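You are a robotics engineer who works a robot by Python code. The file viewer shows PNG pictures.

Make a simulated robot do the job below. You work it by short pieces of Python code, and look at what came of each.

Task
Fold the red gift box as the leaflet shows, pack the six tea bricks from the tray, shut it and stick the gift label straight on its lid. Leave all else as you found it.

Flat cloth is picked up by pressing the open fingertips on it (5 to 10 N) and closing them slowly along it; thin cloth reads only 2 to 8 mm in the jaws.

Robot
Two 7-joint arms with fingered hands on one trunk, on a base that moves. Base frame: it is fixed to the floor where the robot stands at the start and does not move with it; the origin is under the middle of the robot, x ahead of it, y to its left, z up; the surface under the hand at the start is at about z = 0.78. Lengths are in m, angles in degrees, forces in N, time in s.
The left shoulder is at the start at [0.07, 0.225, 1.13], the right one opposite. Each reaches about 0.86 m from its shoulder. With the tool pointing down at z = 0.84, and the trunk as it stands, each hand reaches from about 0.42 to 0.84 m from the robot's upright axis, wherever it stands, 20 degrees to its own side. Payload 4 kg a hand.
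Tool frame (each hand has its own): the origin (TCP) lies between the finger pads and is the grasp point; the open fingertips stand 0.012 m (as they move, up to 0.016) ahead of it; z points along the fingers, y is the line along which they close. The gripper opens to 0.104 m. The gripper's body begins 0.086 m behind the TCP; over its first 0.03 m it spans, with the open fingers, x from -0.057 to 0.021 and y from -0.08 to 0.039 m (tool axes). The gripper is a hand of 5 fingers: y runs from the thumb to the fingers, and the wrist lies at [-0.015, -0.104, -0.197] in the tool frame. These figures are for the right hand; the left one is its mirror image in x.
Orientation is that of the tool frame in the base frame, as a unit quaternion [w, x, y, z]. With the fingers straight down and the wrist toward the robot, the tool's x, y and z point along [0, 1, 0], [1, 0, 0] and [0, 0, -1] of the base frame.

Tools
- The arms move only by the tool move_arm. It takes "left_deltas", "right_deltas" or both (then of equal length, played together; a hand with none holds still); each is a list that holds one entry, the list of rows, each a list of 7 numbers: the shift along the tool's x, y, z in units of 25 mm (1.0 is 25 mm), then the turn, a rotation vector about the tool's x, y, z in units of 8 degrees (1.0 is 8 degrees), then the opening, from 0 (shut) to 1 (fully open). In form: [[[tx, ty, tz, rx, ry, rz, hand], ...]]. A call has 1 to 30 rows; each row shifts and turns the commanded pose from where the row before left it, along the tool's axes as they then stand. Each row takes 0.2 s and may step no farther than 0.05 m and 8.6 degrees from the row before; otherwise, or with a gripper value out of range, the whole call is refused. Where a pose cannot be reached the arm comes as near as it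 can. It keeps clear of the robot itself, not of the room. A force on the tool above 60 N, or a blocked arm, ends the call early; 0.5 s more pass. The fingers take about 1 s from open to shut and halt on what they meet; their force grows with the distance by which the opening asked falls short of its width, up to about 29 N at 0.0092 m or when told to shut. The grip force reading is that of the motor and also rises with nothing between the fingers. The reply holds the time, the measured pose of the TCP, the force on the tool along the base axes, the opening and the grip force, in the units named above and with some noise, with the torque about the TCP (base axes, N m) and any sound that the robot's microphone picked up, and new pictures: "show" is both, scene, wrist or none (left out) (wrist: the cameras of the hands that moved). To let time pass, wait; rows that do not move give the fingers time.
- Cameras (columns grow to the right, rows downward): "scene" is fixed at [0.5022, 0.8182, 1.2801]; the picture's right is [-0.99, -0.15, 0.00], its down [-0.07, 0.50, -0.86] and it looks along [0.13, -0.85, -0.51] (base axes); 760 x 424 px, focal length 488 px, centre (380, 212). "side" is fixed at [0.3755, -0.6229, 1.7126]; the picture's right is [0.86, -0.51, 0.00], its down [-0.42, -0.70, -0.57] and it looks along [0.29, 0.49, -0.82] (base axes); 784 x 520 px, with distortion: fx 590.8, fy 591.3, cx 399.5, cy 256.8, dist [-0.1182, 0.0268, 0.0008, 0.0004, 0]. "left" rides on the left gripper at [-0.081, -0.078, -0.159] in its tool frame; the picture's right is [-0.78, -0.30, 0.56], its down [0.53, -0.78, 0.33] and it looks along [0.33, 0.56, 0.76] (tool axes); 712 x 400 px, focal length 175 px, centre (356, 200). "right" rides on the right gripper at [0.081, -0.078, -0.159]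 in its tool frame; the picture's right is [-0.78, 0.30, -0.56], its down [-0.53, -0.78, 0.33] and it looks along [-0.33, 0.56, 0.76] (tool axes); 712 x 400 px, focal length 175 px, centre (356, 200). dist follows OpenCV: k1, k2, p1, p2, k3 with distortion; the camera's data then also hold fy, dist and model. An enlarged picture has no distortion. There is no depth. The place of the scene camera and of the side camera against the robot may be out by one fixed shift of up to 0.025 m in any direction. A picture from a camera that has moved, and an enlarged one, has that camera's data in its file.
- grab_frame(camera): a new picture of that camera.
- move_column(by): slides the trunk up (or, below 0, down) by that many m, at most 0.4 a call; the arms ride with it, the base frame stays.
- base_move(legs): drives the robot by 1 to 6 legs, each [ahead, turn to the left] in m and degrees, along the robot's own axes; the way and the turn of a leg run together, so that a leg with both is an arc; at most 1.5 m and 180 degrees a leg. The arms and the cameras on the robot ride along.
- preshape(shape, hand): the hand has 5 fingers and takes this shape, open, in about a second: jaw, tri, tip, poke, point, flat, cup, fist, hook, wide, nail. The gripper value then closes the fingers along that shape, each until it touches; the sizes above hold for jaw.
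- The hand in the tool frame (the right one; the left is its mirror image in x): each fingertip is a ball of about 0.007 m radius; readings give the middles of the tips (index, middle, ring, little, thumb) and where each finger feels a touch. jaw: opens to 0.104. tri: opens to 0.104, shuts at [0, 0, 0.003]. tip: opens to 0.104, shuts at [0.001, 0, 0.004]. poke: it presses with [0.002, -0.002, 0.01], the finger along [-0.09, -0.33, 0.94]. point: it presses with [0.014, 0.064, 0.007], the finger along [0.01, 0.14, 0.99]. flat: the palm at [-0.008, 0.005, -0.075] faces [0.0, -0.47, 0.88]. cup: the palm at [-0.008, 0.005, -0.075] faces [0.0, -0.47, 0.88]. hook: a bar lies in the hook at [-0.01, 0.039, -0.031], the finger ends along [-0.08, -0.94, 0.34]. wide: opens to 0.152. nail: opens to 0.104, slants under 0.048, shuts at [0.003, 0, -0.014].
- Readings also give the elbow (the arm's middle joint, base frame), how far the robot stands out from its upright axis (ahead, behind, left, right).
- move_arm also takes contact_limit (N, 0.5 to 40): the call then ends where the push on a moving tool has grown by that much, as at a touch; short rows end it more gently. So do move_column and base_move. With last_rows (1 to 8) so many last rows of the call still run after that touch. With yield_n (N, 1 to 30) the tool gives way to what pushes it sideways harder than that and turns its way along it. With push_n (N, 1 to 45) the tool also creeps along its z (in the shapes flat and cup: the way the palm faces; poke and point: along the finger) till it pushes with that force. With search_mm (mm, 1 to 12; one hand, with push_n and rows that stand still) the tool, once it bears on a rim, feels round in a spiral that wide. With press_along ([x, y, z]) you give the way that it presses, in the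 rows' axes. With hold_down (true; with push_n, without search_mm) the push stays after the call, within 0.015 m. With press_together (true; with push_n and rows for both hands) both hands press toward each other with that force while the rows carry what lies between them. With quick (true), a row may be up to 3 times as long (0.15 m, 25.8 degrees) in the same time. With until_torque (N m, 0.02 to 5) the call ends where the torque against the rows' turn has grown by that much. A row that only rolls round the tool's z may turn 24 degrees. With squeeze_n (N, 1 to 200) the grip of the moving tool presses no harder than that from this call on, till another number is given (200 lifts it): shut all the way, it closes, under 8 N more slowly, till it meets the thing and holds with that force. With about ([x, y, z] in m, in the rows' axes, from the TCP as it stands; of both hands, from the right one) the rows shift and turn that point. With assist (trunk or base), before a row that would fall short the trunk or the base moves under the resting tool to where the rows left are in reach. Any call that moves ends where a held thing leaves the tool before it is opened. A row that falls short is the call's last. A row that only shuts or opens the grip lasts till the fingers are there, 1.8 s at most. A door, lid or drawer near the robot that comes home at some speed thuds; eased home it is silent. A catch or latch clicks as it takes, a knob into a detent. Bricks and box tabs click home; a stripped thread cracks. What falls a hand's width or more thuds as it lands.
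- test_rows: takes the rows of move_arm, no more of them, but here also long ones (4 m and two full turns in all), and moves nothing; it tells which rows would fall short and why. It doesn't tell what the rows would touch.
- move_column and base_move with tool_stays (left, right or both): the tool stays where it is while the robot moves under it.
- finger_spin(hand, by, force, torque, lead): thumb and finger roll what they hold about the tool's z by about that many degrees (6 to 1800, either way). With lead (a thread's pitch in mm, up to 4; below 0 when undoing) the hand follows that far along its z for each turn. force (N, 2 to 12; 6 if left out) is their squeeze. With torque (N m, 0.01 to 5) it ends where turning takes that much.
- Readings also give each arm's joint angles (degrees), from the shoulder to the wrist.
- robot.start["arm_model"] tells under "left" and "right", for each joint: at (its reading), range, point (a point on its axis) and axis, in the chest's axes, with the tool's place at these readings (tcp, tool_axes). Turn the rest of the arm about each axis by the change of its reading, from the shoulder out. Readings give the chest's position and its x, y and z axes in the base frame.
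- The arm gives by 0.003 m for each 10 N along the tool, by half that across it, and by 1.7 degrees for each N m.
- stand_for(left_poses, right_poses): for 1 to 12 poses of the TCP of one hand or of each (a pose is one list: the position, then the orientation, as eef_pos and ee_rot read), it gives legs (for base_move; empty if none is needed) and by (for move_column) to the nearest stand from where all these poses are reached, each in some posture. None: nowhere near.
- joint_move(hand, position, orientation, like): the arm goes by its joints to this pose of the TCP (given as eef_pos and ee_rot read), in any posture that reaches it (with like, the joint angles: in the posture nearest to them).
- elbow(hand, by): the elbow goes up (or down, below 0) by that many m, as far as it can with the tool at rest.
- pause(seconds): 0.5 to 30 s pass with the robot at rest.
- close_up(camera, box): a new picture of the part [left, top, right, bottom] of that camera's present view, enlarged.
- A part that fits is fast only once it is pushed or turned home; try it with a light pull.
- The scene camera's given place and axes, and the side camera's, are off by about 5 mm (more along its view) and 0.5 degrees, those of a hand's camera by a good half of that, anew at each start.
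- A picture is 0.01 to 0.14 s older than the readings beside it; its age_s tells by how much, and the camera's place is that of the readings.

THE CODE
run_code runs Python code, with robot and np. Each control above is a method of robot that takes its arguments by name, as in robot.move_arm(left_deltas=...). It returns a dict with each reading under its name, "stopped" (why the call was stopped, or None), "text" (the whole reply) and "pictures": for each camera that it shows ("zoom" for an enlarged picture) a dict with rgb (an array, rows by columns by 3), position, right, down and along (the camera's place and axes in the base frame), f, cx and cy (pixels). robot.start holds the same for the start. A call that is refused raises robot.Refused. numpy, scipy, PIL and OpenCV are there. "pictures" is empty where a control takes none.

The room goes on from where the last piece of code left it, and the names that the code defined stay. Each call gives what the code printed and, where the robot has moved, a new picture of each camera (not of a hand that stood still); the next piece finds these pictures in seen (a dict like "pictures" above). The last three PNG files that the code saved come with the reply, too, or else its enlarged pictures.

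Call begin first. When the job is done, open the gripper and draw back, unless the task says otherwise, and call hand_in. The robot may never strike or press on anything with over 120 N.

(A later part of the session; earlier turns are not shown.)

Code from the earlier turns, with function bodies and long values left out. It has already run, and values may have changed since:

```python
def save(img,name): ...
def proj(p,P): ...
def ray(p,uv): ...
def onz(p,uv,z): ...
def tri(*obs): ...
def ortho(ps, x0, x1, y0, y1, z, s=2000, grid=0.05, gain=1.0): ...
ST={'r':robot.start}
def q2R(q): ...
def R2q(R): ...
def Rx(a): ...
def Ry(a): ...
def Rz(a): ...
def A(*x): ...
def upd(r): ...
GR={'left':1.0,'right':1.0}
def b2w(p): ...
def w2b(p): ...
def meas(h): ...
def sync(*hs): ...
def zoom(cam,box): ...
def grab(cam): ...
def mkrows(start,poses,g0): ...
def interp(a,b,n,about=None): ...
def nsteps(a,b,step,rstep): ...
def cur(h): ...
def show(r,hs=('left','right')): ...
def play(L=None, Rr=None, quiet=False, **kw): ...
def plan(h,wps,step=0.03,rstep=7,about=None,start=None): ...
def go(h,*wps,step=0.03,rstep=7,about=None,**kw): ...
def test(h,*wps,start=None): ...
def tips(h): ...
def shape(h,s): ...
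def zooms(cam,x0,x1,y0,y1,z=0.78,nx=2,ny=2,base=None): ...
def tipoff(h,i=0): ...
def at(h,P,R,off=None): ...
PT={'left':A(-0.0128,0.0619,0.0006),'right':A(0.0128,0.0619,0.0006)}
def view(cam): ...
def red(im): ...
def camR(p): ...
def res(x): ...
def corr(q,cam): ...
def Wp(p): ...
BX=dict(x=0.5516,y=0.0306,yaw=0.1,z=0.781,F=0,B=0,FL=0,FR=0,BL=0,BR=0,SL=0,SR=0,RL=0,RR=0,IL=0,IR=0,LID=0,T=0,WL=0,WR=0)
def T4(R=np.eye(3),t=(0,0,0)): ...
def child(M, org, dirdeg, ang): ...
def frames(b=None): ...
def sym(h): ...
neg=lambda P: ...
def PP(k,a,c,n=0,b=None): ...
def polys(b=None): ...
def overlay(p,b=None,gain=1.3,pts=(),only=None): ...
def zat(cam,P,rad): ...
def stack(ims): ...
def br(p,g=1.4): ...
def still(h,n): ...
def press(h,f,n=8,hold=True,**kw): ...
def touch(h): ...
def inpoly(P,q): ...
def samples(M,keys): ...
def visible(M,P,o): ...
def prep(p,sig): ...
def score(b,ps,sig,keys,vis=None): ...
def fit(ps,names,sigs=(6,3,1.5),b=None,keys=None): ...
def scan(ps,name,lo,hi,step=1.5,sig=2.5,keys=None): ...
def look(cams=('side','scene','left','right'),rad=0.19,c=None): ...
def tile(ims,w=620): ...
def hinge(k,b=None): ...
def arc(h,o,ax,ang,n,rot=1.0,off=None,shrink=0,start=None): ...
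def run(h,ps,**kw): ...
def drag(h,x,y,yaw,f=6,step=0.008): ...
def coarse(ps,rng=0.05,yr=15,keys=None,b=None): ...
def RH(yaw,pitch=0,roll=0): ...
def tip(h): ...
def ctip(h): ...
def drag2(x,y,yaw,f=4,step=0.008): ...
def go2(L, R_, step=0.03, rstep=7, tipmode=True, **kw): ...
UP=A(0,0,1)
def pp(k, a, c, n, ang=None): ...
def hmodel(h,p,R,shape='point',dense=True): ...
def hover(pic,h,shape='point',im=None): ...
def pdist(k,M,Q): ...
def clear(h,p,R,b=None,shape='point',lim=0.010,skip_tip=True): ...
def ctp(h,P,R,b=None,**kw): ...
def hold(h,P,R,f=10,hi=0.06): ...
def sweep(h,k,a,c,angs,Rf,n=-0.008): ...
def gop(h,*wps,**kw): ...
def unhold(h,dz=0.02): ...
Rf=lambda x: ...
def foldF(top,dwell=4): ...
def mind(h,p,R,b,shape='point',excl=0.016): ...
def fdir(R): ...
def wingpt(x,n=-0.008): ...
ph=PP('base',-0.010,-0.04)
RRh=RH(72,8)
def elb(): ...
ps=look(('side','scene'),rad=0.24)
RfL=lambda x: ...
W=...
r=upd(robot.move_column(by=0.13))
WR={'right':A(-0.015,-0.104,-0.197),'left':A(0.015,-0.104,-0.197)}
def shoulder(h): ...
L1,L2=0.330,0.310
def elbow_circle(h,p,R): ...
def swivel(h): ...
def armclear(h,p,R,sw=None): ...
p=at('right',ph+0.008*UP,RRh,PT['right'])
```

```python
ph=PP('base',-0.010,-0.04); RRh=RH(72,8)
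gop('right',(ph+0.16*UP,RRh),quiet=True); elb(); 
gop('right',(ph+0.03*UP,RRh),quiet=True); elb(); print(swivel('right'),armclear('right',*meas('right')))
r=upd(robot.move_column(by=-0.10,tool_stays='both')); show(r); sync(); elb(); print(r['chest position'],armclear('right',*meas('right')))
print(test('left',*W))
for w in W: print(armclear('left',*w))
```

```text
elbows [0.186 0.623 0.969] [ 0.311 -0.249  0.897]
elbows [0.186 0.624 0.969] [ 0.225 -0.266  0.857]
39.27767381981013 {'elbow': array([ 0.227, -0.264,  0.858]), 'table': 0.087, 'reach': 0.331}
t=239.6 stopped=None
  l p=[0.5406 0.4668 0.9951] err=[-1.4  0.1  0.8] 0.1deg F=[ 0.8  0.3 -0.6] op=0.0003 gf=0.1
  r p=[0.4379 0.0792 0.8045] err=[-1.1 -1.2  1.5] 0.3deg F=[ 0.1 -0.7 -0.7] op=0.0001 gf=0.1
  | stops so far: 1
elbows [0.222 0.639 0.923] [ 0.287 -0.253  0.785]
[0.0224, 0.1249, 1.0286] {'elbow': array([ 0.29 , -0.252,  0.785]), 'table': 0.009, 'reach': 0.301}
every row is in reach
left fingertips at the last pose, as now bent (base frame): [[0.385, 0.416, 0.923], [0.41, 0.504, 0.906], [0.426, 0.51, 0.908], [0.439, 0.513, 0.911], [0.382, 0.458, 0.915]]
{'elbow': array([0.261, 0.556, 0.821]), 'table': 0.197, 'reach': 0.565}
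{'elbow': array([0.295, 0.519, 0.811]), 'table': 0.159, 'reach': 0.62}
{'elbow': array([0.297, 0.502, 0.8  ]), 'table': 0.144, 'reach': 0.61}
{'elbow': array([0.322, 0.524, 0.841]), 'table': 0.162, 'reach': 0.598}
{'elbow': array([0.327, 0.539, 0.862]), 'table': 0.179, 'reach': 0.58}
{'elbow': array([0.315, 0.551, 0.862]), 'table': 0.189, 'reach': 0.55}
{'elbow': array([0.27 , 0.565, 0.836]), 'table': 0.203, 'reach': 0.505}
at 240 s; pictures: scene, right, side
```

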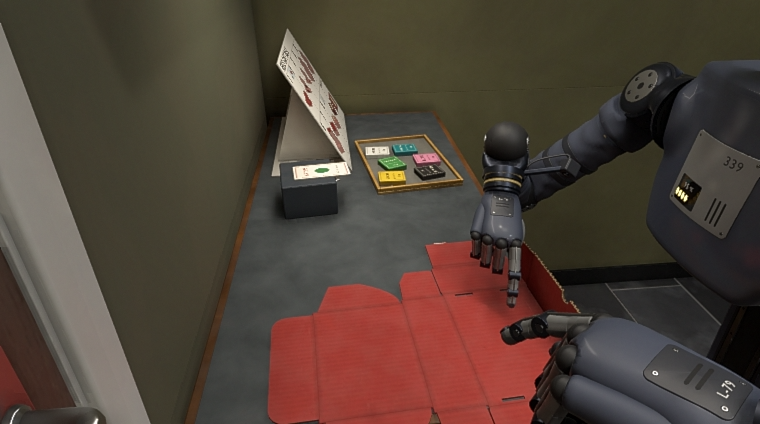

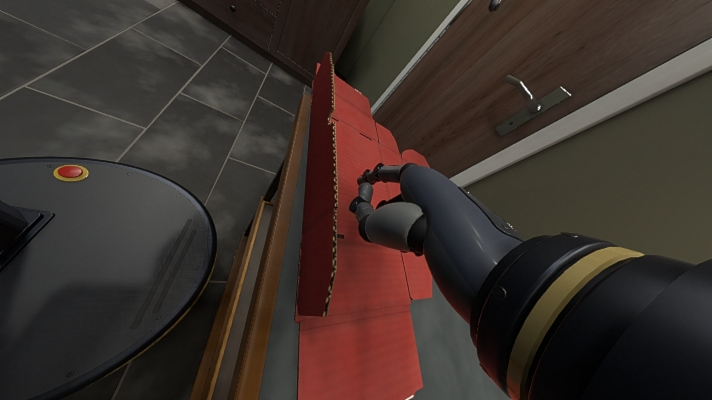

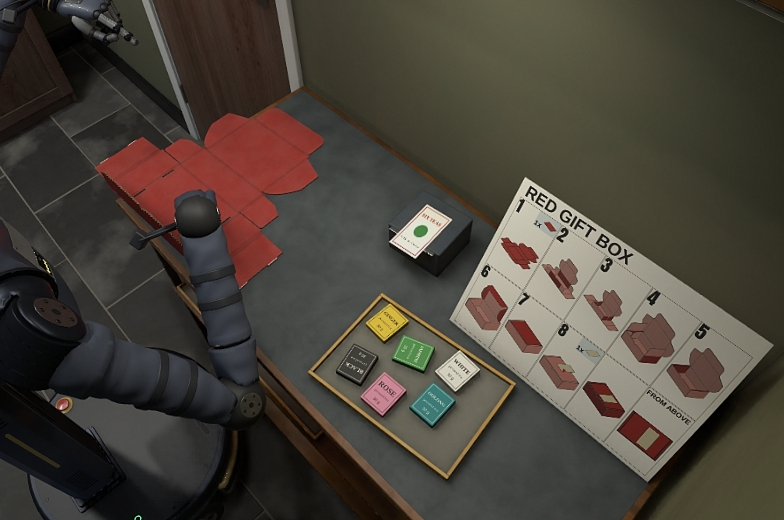

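```python
r=upd(robot.move_column(by=0.025,tool_stays='both')); sync(); elb()
ph=PP('base',0.002,-0.02); RRh=RH(66,3)
print(ctp('right',ph+0.008*UP,RRh,lim=0.02),ctp('right',ph+0.008*UP,RRh,{**BX,'B':92,'LID':20},lim=0.02))
gop('right',(ph+0.03*UP,RRh),quiet=True); elb(); print(armclear('right',*meas('right')))
def wingpt(x,n=-0.008): return PP('WL',0.034,-0.070,n,b={**BX,'B':x})
RfL=lambda x: RH(np.interp(x,[0,90],[-60,-103]),np.interp(x,[0,90],[60,50]))
W=[(at('left',wingpt(-9)+A(-0.02,0.05,0.12),RfL(0),PT['left']),RfL(0)),(at('left',wingpt(-9)+A(-0.02,0.05,0),RfL(0),PT['left']),RfL(0))]+[(at('left',wingpt(x),RfL(x),PT['left']),RfL(x)) for x in (-9,10,30,60,90,110)]
print(test('left',*W))
for w,x in zip(W,(0,0,0,10,30,60,90,110)): print(armclear('left',*w),clear('left',*w,{**BX,'B':x},lim=0.025))
```

```text
elbows [0.208 0.638 0.935] [ 0.273 -0.258  0.801]
{'base:idx': 7.1, 'table:idx': 9.1} {'base:idx': 7.1, 'LID:palm': 9.1, 'WR:palm': 9.5, 'table:idx': 9.1}
elbows [0.208 0.638 0.935] [ 0.298 -0.225  0.804]
{'elbow': array([ 0.301, -0.223,  0.804]), 'table': 0.008, 'reach': 0.314}
every row is in reach
left fingertips at the last pose, as now bent (base frame): [[0.385, 0.421, 0.916], [0.407, 0.51, 0.899], [0.423, 0.516, 0.901], [0.435, 0.519, 0.903], [0.38, 0.462, 0.908]]
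{'elbow': array([0.223, 0.559, 0.828]), 'table': 0.22, 'reach': 0.54} {}
{'elbow': array([0.251, 0.524, 0.811]), 'table': 0.183, 'reach': 0.6} {}
{'elbow': array([0.26 , 0.511, 0.807]), 'table': 0.163, 'reach': 0.593} {'WL:idx': 9.4, 'table:idx': 20.4}
{'elbow': array([0.271, 0.524, 0.823]), 'table': 0.174, 'reach': 0.585} {'WL:idx': -8.3}
{'elbow': array([0.294, 0.533, 0.848]), 'table': 0.182, 'reach': 0.585} {'WL:idx': -8.1}
{'elbow': array([0.307, 0.545, 0.873]), 'table': 0.195, 'reach': 0.575} {'WL:idx': -6.9}
{'elbow': array([0.303, 0.553, 0.877]), 'table': 0.203, 'reach': 0.554} {'WL:idx': 1.3}
{'elbow': array([0.258, 0.566, 0.854]), 'table': 0.217, 'reach': 0.512} {'WL:idx': 2.6}
at 241 s; pictures: scene, right, side
```

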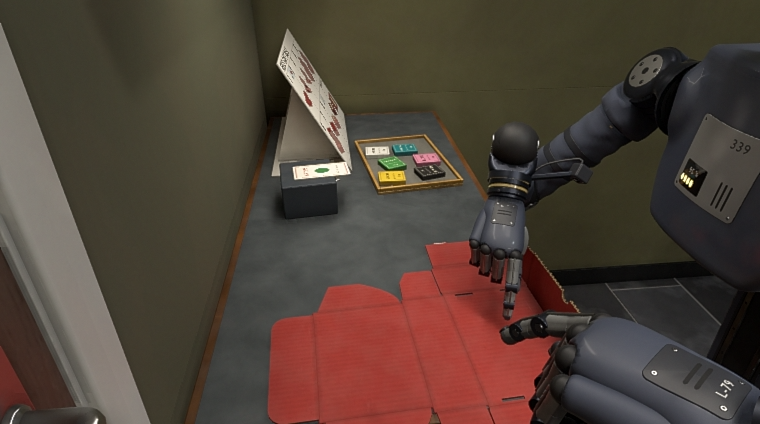

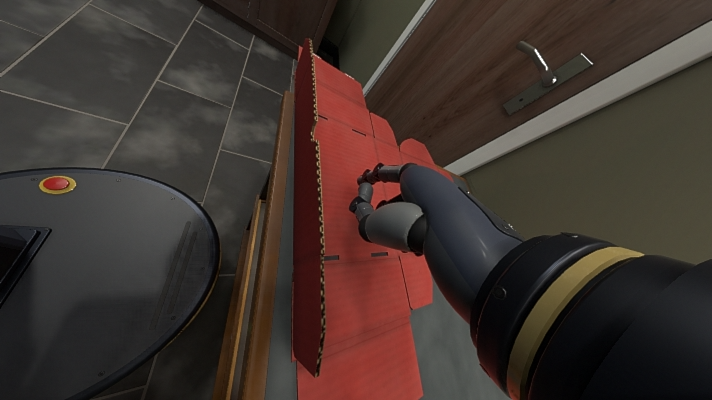

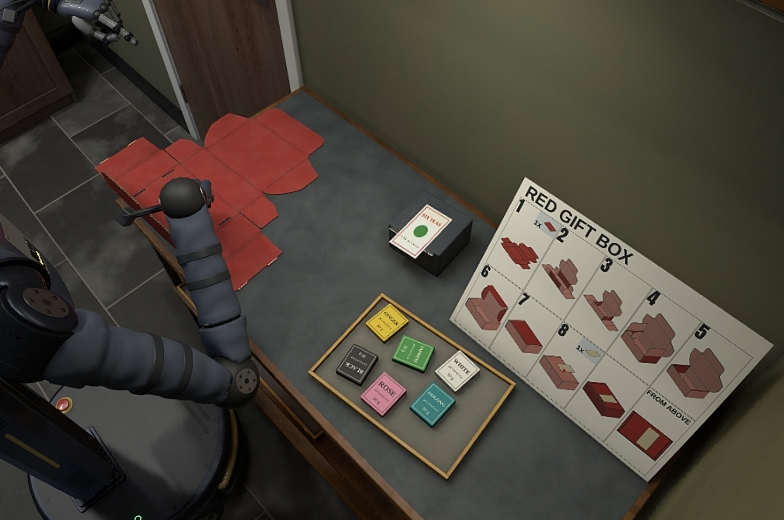

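```python
r=upd(robot.move_column(by=0.032,tool_stays='both')); sync(); elb(); print(armclear('right',*meas('right')))
gop('right',(ph+0.013*UP,),quiet=True); press('right',16,n=12); elb(); print(armclear('right',*meas('right')))
print(test('left',*W)[:200])
go('left',*W[:3],about=PT['left']); elb(); print(tip('left'),wingpt(-9))
def sweepf(h,ptf,angs,Rf): return [(at(h,ptf(x),Rf(x),PT[h]),Rf(x),GR[h]) for x in angs]
r=run('left',sweepf('left',wingpt,list(range(-6,41,3))+[40]*3,RfL))
BX['B']=30
ps=look(('side','scene','right'),rad=0.2,c=PP('LID',0.03,0.03)); scan(ps,'B',10,45,keys=['B','BL','BR']); scan(ps,'LID',-5,30);scan(ps,'WL',-5,50); fit(ps,['x','y','yaw','B','LID','WL'],sigs=(3,1.5))
save(tile([overlay(p) for p in ps]),'a.png')
```

```text
elbows [0.202 0.632 0.947] [ 0.282 -0.23   0.823]
{'elbow': array([ 0.282, -0.23 ,  0.823]), 'table': 0.033, 'reach': 0.318}
t=246.0 stopped=None
  r p=[0.4456 0.1056 0.7812] err=[ 2.4  3.8 -9.8] 2.0deg F=[-0.9 -3.5 13.8] op=0.0001 gf=0.1
  | left_mean force: [-0.1, -0.04, 0.23]
  | right_mean force: [-0.02, -3.93, 11.67]
  | right_still pressing with: 16
  | right_touch: [[0.0155, 0.0656, 0.004], -, -, -, -]
  | right joints allow a turn about the tool's z of: [90.0, -200.0]
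  | stops so far: 1
elbows [0.2   0.631 0.945] [ 0.265 -0.236  0.815]
{'elbow': array([ 0.262, -0.237,  0.815]), 'table': 0.041, 'reach': 0.331}
every row is in reach
left fingertips at the last pose, as now bent (base frame): [[0.385, 0.421, 0.916], [0.407, 0.51, 0.899], [0.422, 0.516, 0.901], [0.434, 0.519, 0.904], [0.38, 0.462, 0.909]]
t=249.6 stopped=None
  l p=[0.6453 0.3616 0.697 ] err=[-2.   0.2 -1.1] 0.2deg F=[ 0.2  0.5 -0.8] op=0.0003 gf=0.0
  | right_still pressing with: 16
  | right_touch: [[0.0156, 0.065, 0.0049], -, -, -, -]
  | left joints allow a turn about the tool's z of: [30.0, -70.0]
  | stops so far: 1
elbows [0.278 0.456 0.816] [ 0.259 -0.24   0.818]
[0.6486 0.3275 0.751 ] [0.6519 0.3277 0.7514]
t=253.5 stopped=None
  l p=[0.6315 0.3661 0.8128] err=[-2.   2.6 -0.6] 0.2deg F=[ 0.5  1.1 -1.3] op=0.0959 gf=0.1
  | left_mean force: [0.72, 1.28, -2.15]
  | left_touch: [[-0.0176, 0.0684, -0.0033], -, -, -, -]
  | right_mean force: [-0.11, -1.44, 16.15]
  | right_still pressing with: 16
  | right_touch: [[0.0162, 0.0646, 0.0047], -, -, -, -]
  | left joints allow a turn about the tool's z of: [30.0, -270.0]
  | stops so far: 1
{'x': 0.4536, 'y': 0.184, 'yaw': 3.7, 'B': 29.8, 'LID': 9.6, 'WL': 25.3}
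at 254 s; pictures: scene, right, left, side, a.png
```

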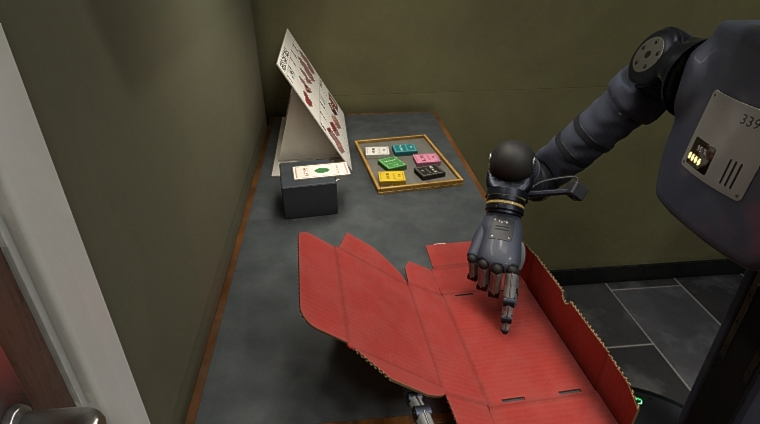

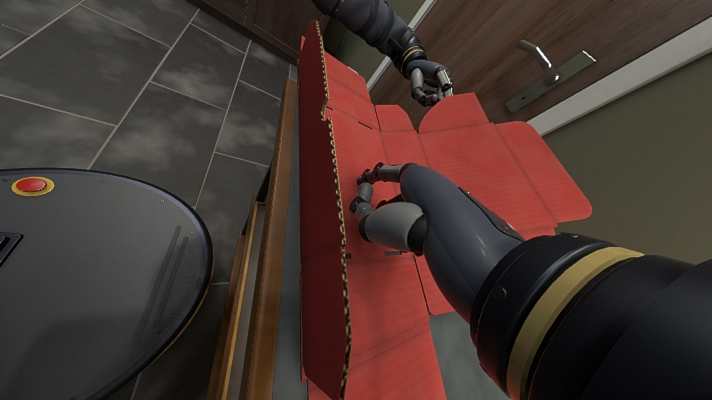

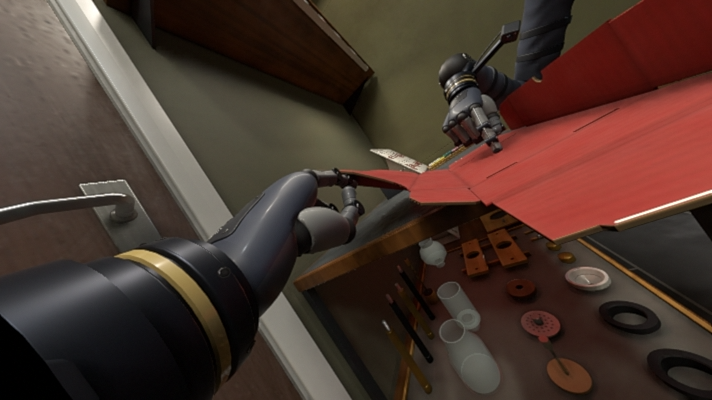

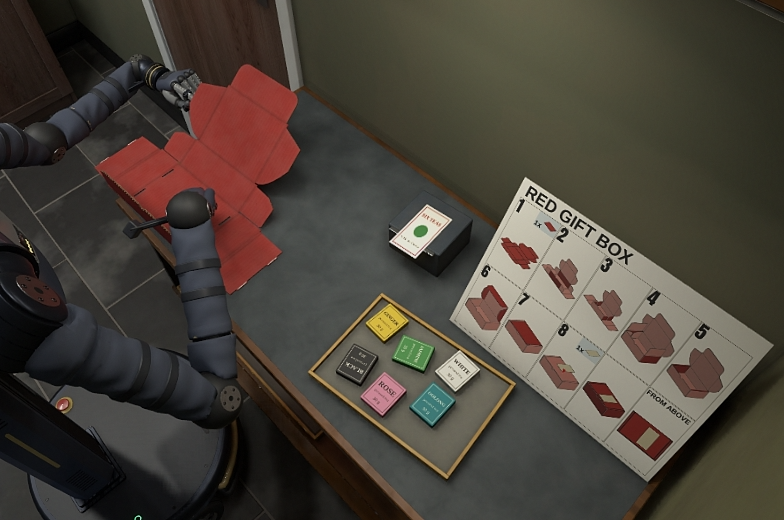

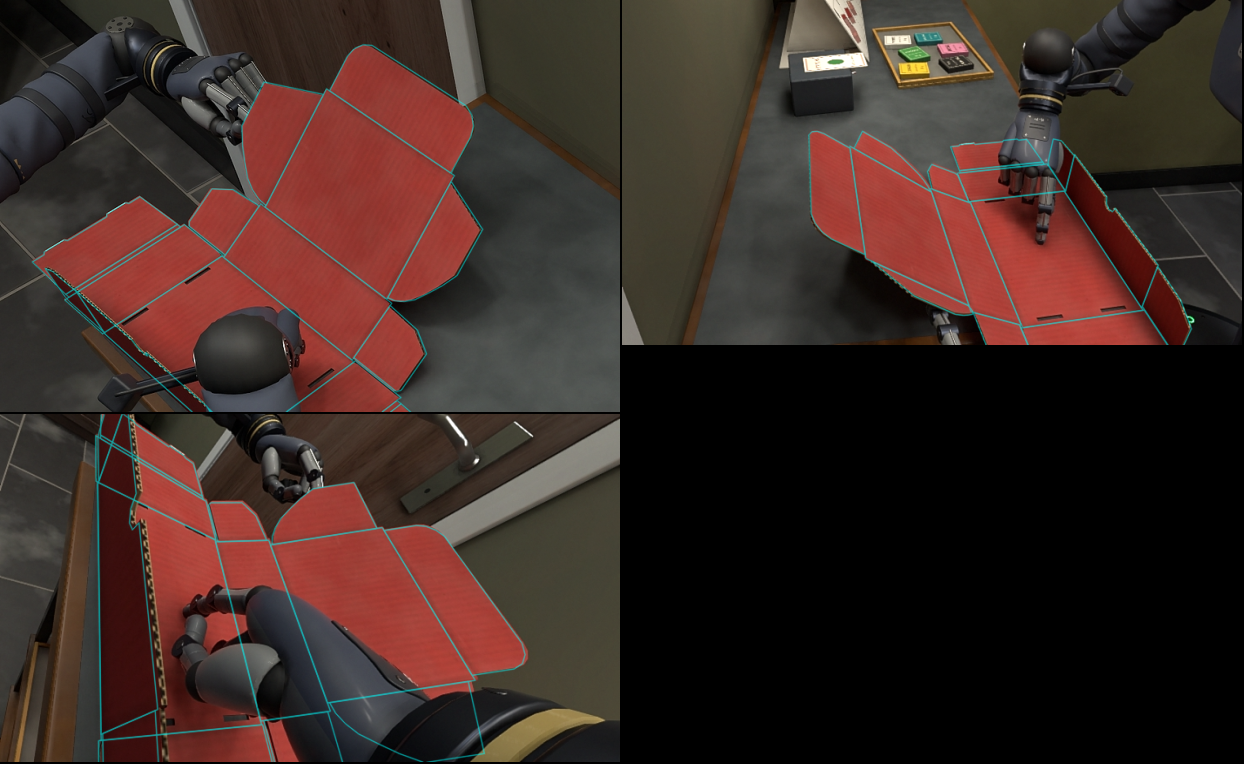

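```python
BX.update(LID=0,WL=0)
def wingpt(x,n=-0.008): return PP('WL',np.interp(x,[40,80],[0.034,0.004]),np.interp(x,[40,80],[-0.070,-0.055]),n,b={**BX,'B':x,'LID':0,'WL':0})
RfL=lambda x: RH(np.interp(x,[0,40,80],[-60,-79.1,-105]),np.interp(x,[0,90],[60,50]))
r=run('left',sweepf('left',wingpt,list(range(43,83,3))+[82]*3,RfL)); elb()
BX.update(B=72,LID=10,WL=15)
ps=look(('side','scene','right'),rad=0.2,c=PP('B',0.06,0.0)); scan(ps,'B',50,95,keys=['B','BL','BR']); scan(ps,'LID',-5,30);scan(ps,'WL',-5,50); fit(ps,['x','y','yaw','B','LID','WL'],sigs=(3,1.5))
print(clear('right',*meas('right'),lim=0.05))
save(tile([overlay(p) for p in ps[:2]]),'a.png')
```

```text
t=257.2 stopped=None
  l p=[0.5625 0.3285 0.8563] err=[-3.6  2.2  1.5] 0.3deg F=[-0.2 -1.  -0.2] op=0.0959 gf=0.1
  | left_mean force: [-0.04, 0.15, -0.08]
  | right_mean force: [-0.44, -2.45, 16.76]
  | right_still pressing with: 16
  | right_touch: [[0.0158, 0.0654, 0.005], -, -, -, -]
  | left joints allow a turn about the tool's z of: [20.0, -280.0]
  | stops so far: 1
elbows [0.328 0.504 0.884] [ 0.259 -0.24   0.818]
{'x': 0.4537, 'y': 0.184, 'yaw': 3.8, 'B': 73.0, 'LID': -4.3, 'WL': 22.0}
{'base:idx': 4.6, 'F:thumb': 22.0, 'B:lit': 42.4, 'FR:thumb': 22.2, 'BR:lit': 45.0, 'SR:ring': 32.5, 'LID:lit': 47.5, 'WR:lit': 48.6, 'table:idx': 6.6}
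at 257 s; pictures: scene, right, left, side, a.png
```

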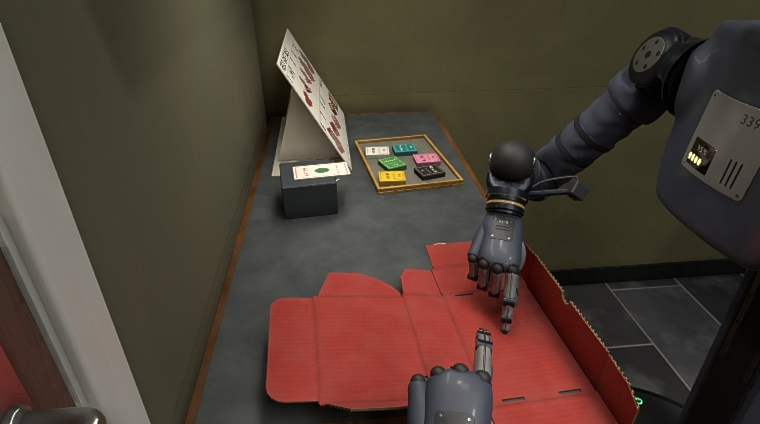

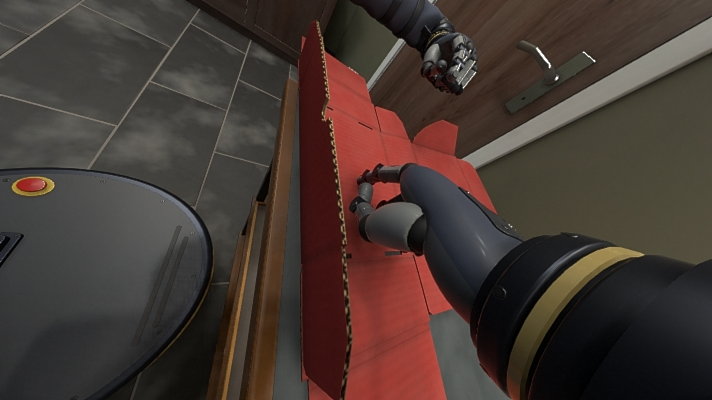

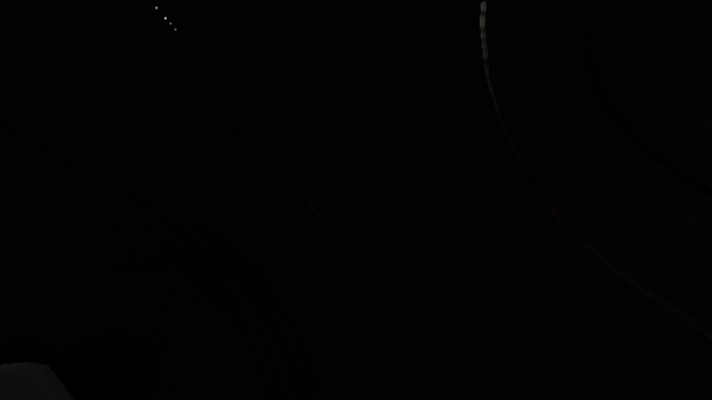

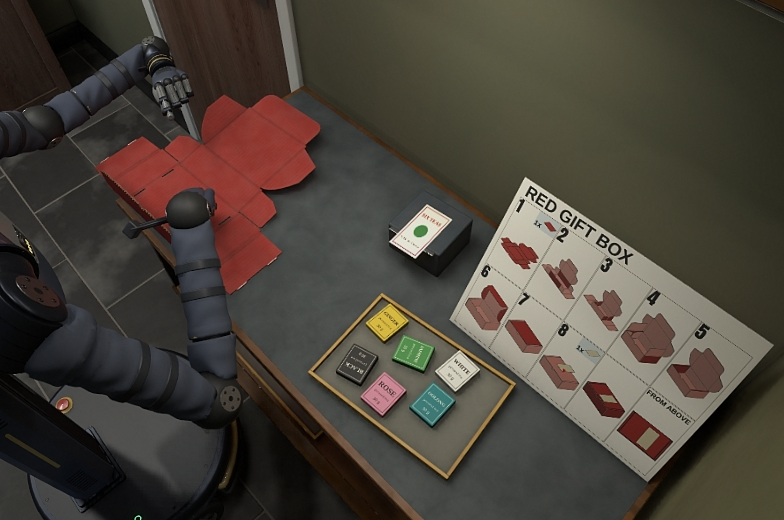

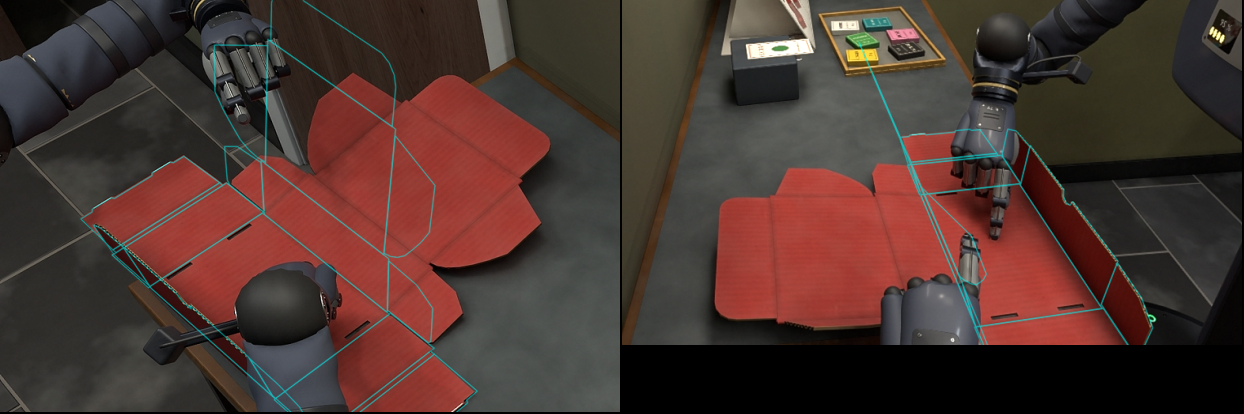

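```python
print(ST['r']['left_joint angles'])
gop('left',(ctip('left')+A(0.02,0.07,0.03),RH(-70,50)),quiet=True); sync('left'); print(ST['r']['left_joint angles'])
BX.update(B=12,LID=0,WL=30)
ps=look(('side','scene','right','left'),rad=0.2,c=PP('LID',0.03,0.0)); scan(ps,'B',0,30); scan(ps,'LID',-8,20);scan(ps,'WL',0,80); fit(ps,['x','y','yaw','B','LID','WL'],sigs=(3,1.5))
save(tile([overlay(p) for p in ps]),'a.png')
```

```text
[41.5, 31.0, -16.7, 57.3, 124.0, -109.1, -85.2]
[14.1, 45.6, 4.0, 86.8, 127.3, -76.4, -74.2]
{'x': 0.4537, 'y': 0.1846, 'yaw': 3.6, 'B': 10.7, 'LID': -1.8, 'WL': 47.0}
at 259 s; pictures: scene, left, side, a.png
```

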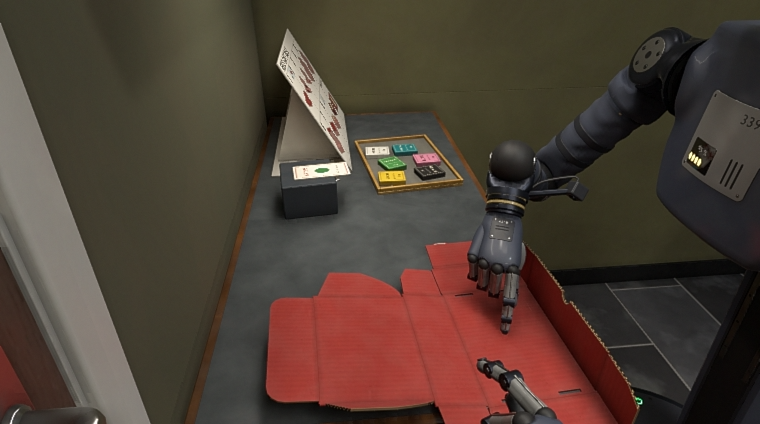

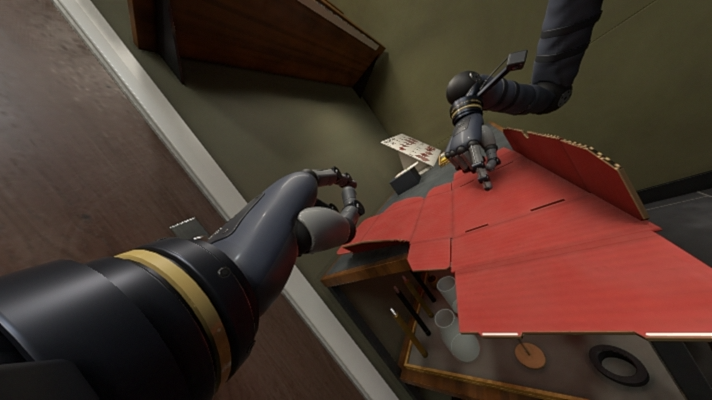

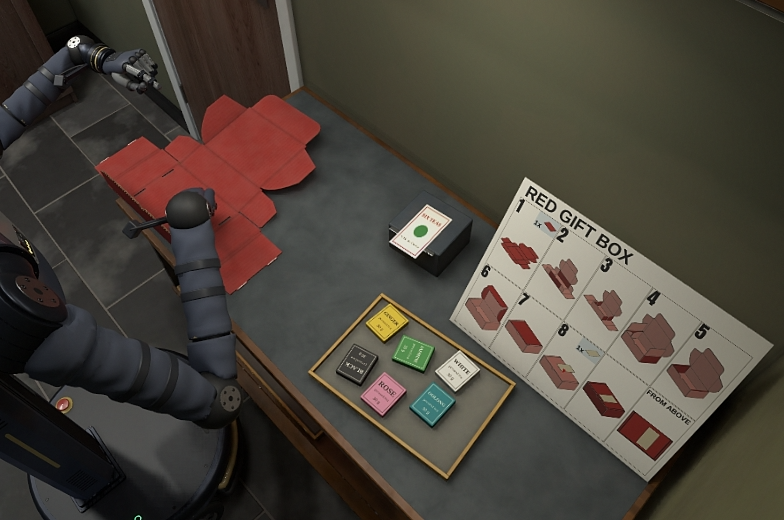

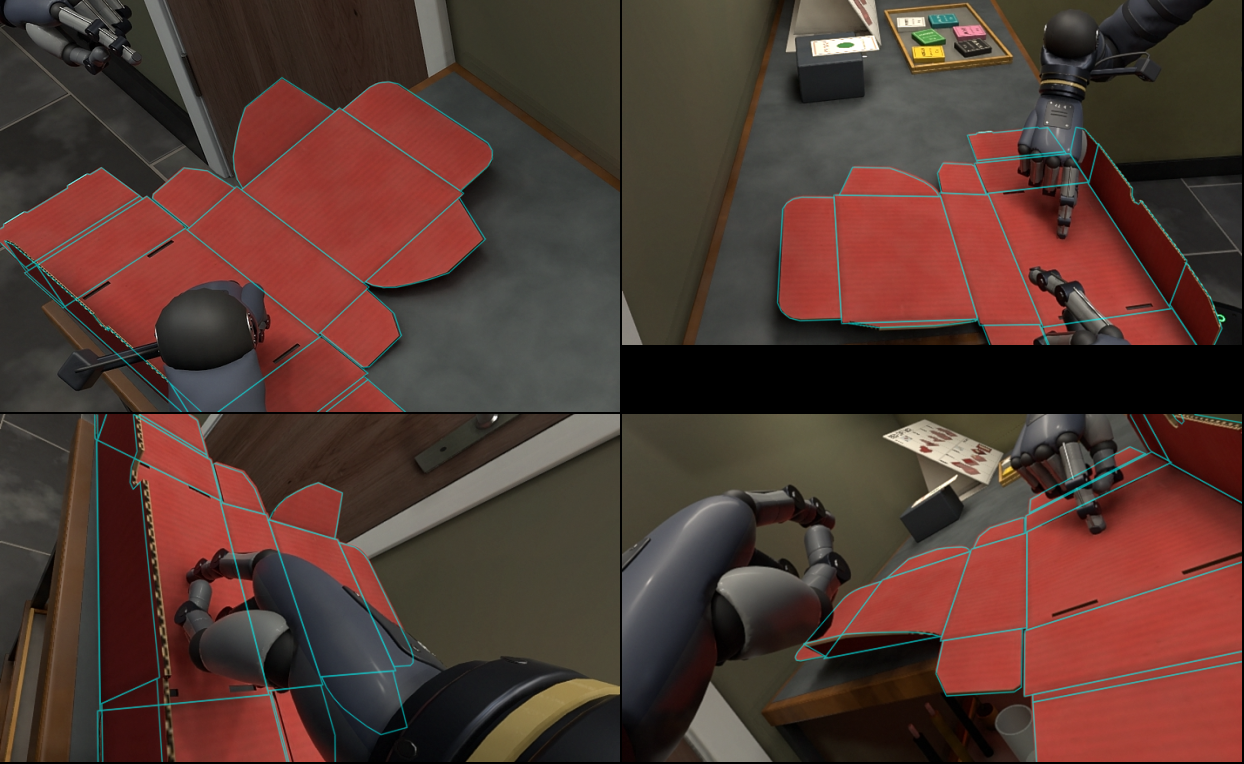

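```python
def bst(x): return {**BX,'B':x,'LID':0}
def lidpt(x,n=-0.008): return PP('LID',np.interp(x,[20,80],[0.072,0.045]),np.interp(x,[10,50],[0.082,0.074]),n,b=bst(x))
RfL=lambda x: RH(np.interp(x,[10,40,80],[-66,-80,-98]),np.interp(x,[10,35,85],[58,55,22]))
p0=lidpt(10.7); p0[2]=0.7925
W=[(at('left',p0+A(-0.02,0.11,0.10),RfL(0),PT['left']),RfL(0)),(at('left',p0+A(-0.02,0.11,0),RfL(0),PT['left']),RfL(0)),(at('left',p0+A(-0.02,0.05,0),RfL(0),PT['left']),RfL(0)),(at('left',p0,RfL(0),PT['left']),RfL(0))]
xs=(15,25,40,55,70,90,105)
W+=[(at('left',lidpt(x),RfL(x),PT['left']),RfL(x)) for x in xs]
print(test('left',*W)[:300])
for w,x in zip(W,(10.7,)*4+xs): print(x,armclear('left',*w)['reach'],clear('left',*w,bst(x),lim=0.015))
```

```text
every row is in reach
left fingertips at the last pose, as now bent (base frame): [[0.422, 0.372, 0.894], [0.436, 0.459, 0.92], [0.452, 0.464, 0.925], [0.464, 0.467, 0.929], [0.414, 0.41, 0.907]]
10.7 0.576 {}
10.7 0.623 {}
10.7 0.597 {}
10.7 0.594 {'IL:cam': 3.8, 'LID:idx': -3.2, 'WL:idx': -3.2, 'table:thumb': -0.1}
15 0.591 {'IL:cam': -3.4, 'LID:idx': -8.2, 'WL:idx': -8.6, 'table:thumb': 9.0}
25 0.587 {'LID:idx': -8.4, 'WL:idx': -9.0}
40 0.573 {'LID:idx': -8.1, 'WL:idx': -8.9}
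55 0.551 {'LID:idx': -8.4, 'WL:idx': -8.8}
70 0.531 {'LID:idx': -7.6, 'WL:idx': -7.6}
90 0.494 {'LID:idx': 0.2, 'WL:idx': 3.4}
105 0.465 {'LID:idx': 1.9, 'WL:idx': 10.2}
at 259 s; pictures: scene, side
```

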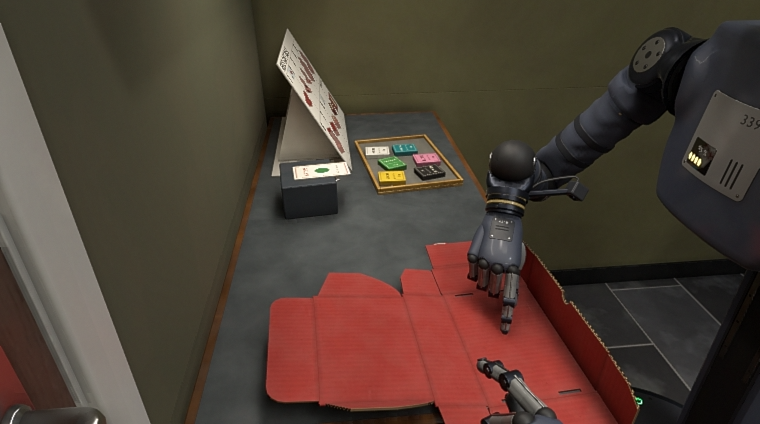

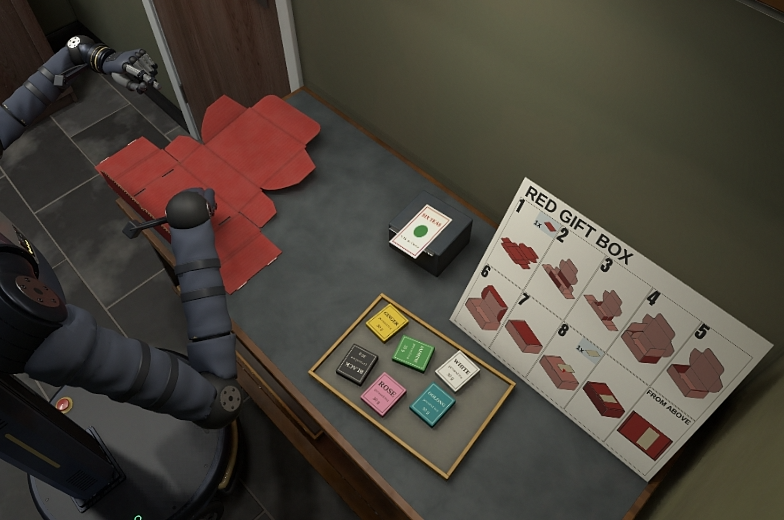

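```python
def lidpt(x,n=-0.008): return PP('LID',np.interp(x,[20,80],[0.072,0.045]),np.interp(x,[10,20,50],[0.090,0.078,0.070]),n,b=bst(x))
RfL=lambda x: RH(np.interp(x,[10,40,80],[-75,-84,-98]),np.interp(x,[10,35,85],[56,55,22]))
p0=lidpt(10.7); p0[2]=0.7935
W=[(at('left',p0+A(-0.015,0.07,0.10),RfL(0),PT['left']),RfL(0)),(at('left',p0+A(-0.015,0.06,0.01),RfL(0),PT['left']),RfL(0)),(at('left',p0+A(-0.008,0.025,0),RfL(0),PT['left']),RfL(0)),(at('left',p0,RfL(0),PT['left']),RfL(0))]
xs=(13,16,20,25,40)
W+=[(at('left',lidpt(x),RfL(x),PT['left']),RfL(x)) for x in xs]
tx=test('left',*W); print(tx[:200])
for w,x in zip(W,(10.7,)*4+xs): print(x,armclear('left',*w)['reach'],clear('left',*w,bst(x),lim=0.015))
if tx.startswith('every'):
    go('left',*W[:2],about=PT['left'],quiet=True); go('left',*W[2:4],about=PT['left'],step=0.008)
    r=run('left',sweepf('left',lidpt,list(range(13,41,3))+[40]*2,RfL))
    r=run('left',sweepf('left',lidpt,list(range(43,68,3))+[67]*3,RfL)); print(r['left_joint angles'])
    BX.update(B=60,LID=10)
    ps=look(('side','scene','right'),rad=0.2,c=PP('B',0.07,0.0)); scan(ps,'B',0,80,keys=['B','BL','BR']); scan(ps,'LID',-5,40);scan(ps,'WL',20,90); fit(ps,['x','y','yaw','B','LID','WL'],sigs=(3,1.5))
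    save(tile([overlay(p) for p in ps[:2]]),'a.png')
```

```text
every row is in reach
left fingertips at the last pose, as now bent (base frame): [[0.544, 0.409, 0.86], [0.537, 0.498, 0.841], [0.55, 0.509, 0.843], [0.56, 0.516, 0.845], [0.527, 0.445, 0.852]]
10.7 0.596 {}
10.7 0.63 {}
10.7 0.627 {'table:idx': 13.6}
10.7 0.625 {'LID:idx': -0.2, 'WL:idx': -0.2, 'table:idx': 9.4}
13 0.621 {'LID:idx': -6.0, 'WL:idx': -6.2, 'table:thumb': 13.6}
16 0.618 {'LID:idx': -8.1, 'WL:idx': -7.9}
20 0.615 {'LID:idx': -8.1, 'WL:idx': -8.8}
25 0.61 {'LID:idx': -8.1, 'WL:idx': -8.7}
40 0.588 {'LID:idx': -8.9, 'WL:idx': -9.3}
t=263.2 stopped=None
  l p=[0.6625 0.3246 0.7421] err=[ 0.2  0.5 -0.4] 0.1deg F=[0.3 0.9 0. ] op=0.0959 gf=0.1
  | right_still pressing with: 16
  | right_touch: [[0.0153, 0.0651, 0.0052], -, -, -, -]
  | left joints allow a turn about the tool's z of: [10.0, -70.0]
  | stops so far: 1
t=266.1 stopped=None
  l p=[0.6346 0.3073 0.8108] err=[-0.5 -1.  -0.6] 0.3deg F=[ 1.6 -0.2 -0.3] op=0.0000 gf=0.1
  | left_mean force: [1.35, 1.43, -0.78]
  | left_touch: [[-0.0187, 0.0612, -0.0291], -, -, -, -]
  | right_mean force: [-0.08, -1.89, 16.47]
  | right_still pressing with: 16
  | right_touch: [[0.0155, 0.0642, 0.0051], -, -, -, -]
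  | left joints allow a turn about the tool's z of: [40.0, -260.0]
  | stops so far: 1
t=269.0 stopped=None
  l p=[0.5906 0.3128 0.8532] err=[-0.  -0.4 -0.8] 0.3deg F=[ 1.3 -0.7 -1.4] op=0.0962 gf=0.0
  | left_mean force: [1.33, 0.94, -0.48]
  | left_touch: [[-0.0191, 0.0578, -0.0393], -, -, -, -]
  | right_mean force: [-0.64, -0.29, 15.21]
  | right_still pressing with: 16
  | right_touch: [[0.0162, 0.0657, 0.0039], -, -, -, -]
  | left joints allow a turn about the tool's z of: [100.0, -260.0]
  | stops so far: 1
[41.1, 36.2, -21.0, 72.8, 113.0, -92.1, -74.7]
{'x': 0.4532, 'y': 0.1829, 'yaw': 3.4, 'B': 67.6, 'LID': 6.5, 'WL': 43.6}
at 269 s; pictures: scene, right, left, side, a.png
```

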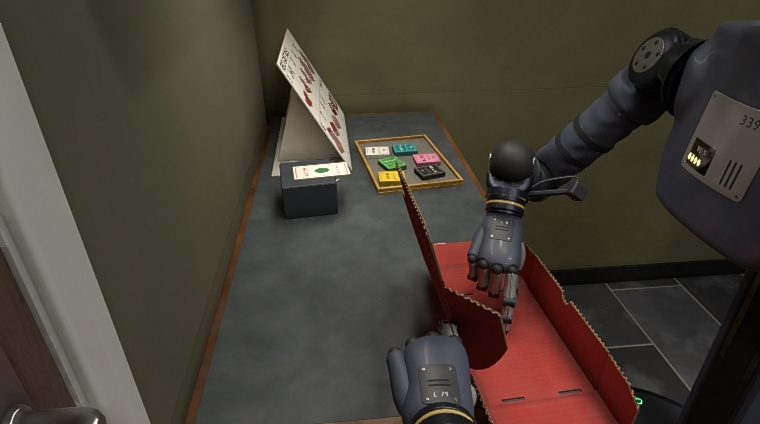

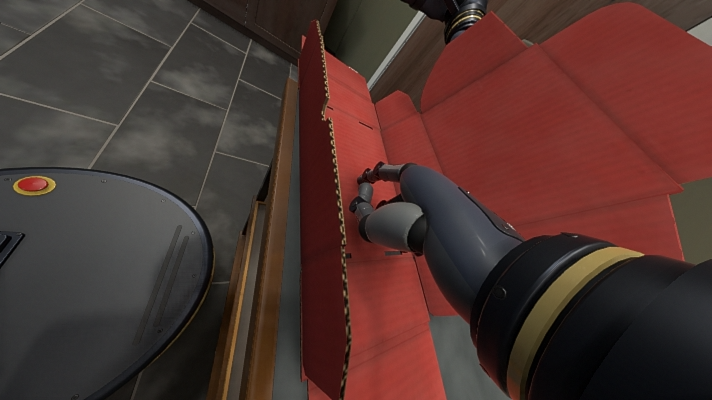

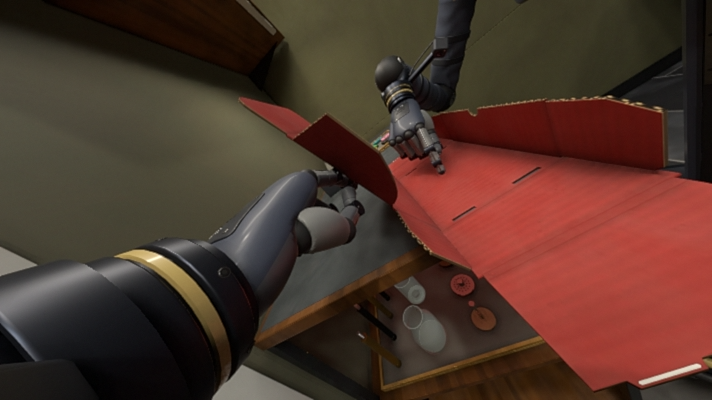

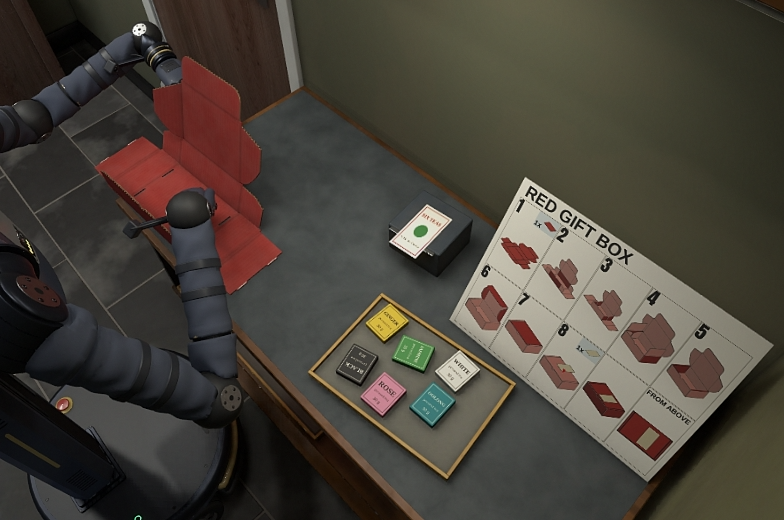

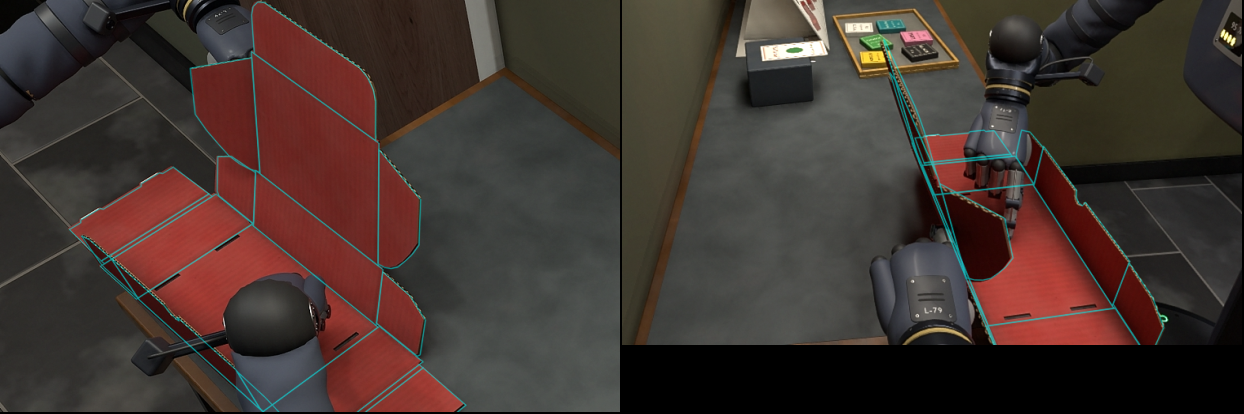

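```python
r=run('left',sweepf('left',lidpt,list(range(70,103,3))+[102]*3,RfL)); print(r['left_joint angles'])
BX.update(B=98)
def fitB(lo,hi,cams=('side','scene','right')):
    ps=look(cams,rad=0.2,c=PP('B',0.09,0.0)); scan(ps,'B',lo,hi); scan(ps,'LID',-5,30); fit(ps,['x','y','yaw','B','LID','WL'],sigs=(3,1.5)); return ps
ps=fitB(85,115); im0=overlay(ps[1]); print(clear('right',*meas('right'),lim=0.03))
for k in range(3):
    r=upd(robot.pause(seconds=6)); print(r['left_mean force'])
r=run('left',sweepf('left',lidpt,list(range(98,44,-4)),RfL),quiet=True)
gop('left',(ctip('left')+A(0.03,0.04,0),),quiet=True)
ps=fitB(35,90); save(tile([im0,overlay(ps[1])]),'a.png')
```

```text
t=272.1 stopped=None
  l p=[0.5254 0.3112 0.871 ] err=[-0.  -0.1 -0.3] 0.2deg F=[1.6 0.4 0.3] op=0.0962 gf=0.3
  | left_mean force: [1.89, -0.22, 0.19]
  | left_touch: [[-0.0187, 0.0671, 0.0048], -, -, -, -]
  | right_mean force: [-0.28, -1.03, 16.11]
  | right_still pressing with: 16
  | right_touch: [[0.0164, 0.0659, 0.0043], -, -, -, -]
  | left joints allow a turn about the tool's z of: [120.0, -210.0]
  | stops so far: 1
[37.7, 43.6, -21.9, 93.1, 110.0, -92.4, -63.9]
{'x': 0.4537, 'y': 0.1826, 'yaw': 3.7, 'B': 101.2, 'LID': 5.9, 'WL': 43.8}
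{'base:idx': 4.0, 'F:thumb': 22.5, 'B:lit': 13.4, 'FR:thumb': 22.8, 'BR:lit': 20.8, 'LID:palm': 2.1, 'WR:palm': 3.4, 'table:idx': 6.0}
[1.21, 0.44, 0.24]
[0.82, 0.27, 0.27]
[1.05, 0.33, 0.17]
{'x': 0.4527, 'y': 0.1876, 'yaw': 3.5, 'B': 70.2, 'LID': 8.3, 'WL': 51.7}
at 295 s; pictures: scene, left, side, a.png
```

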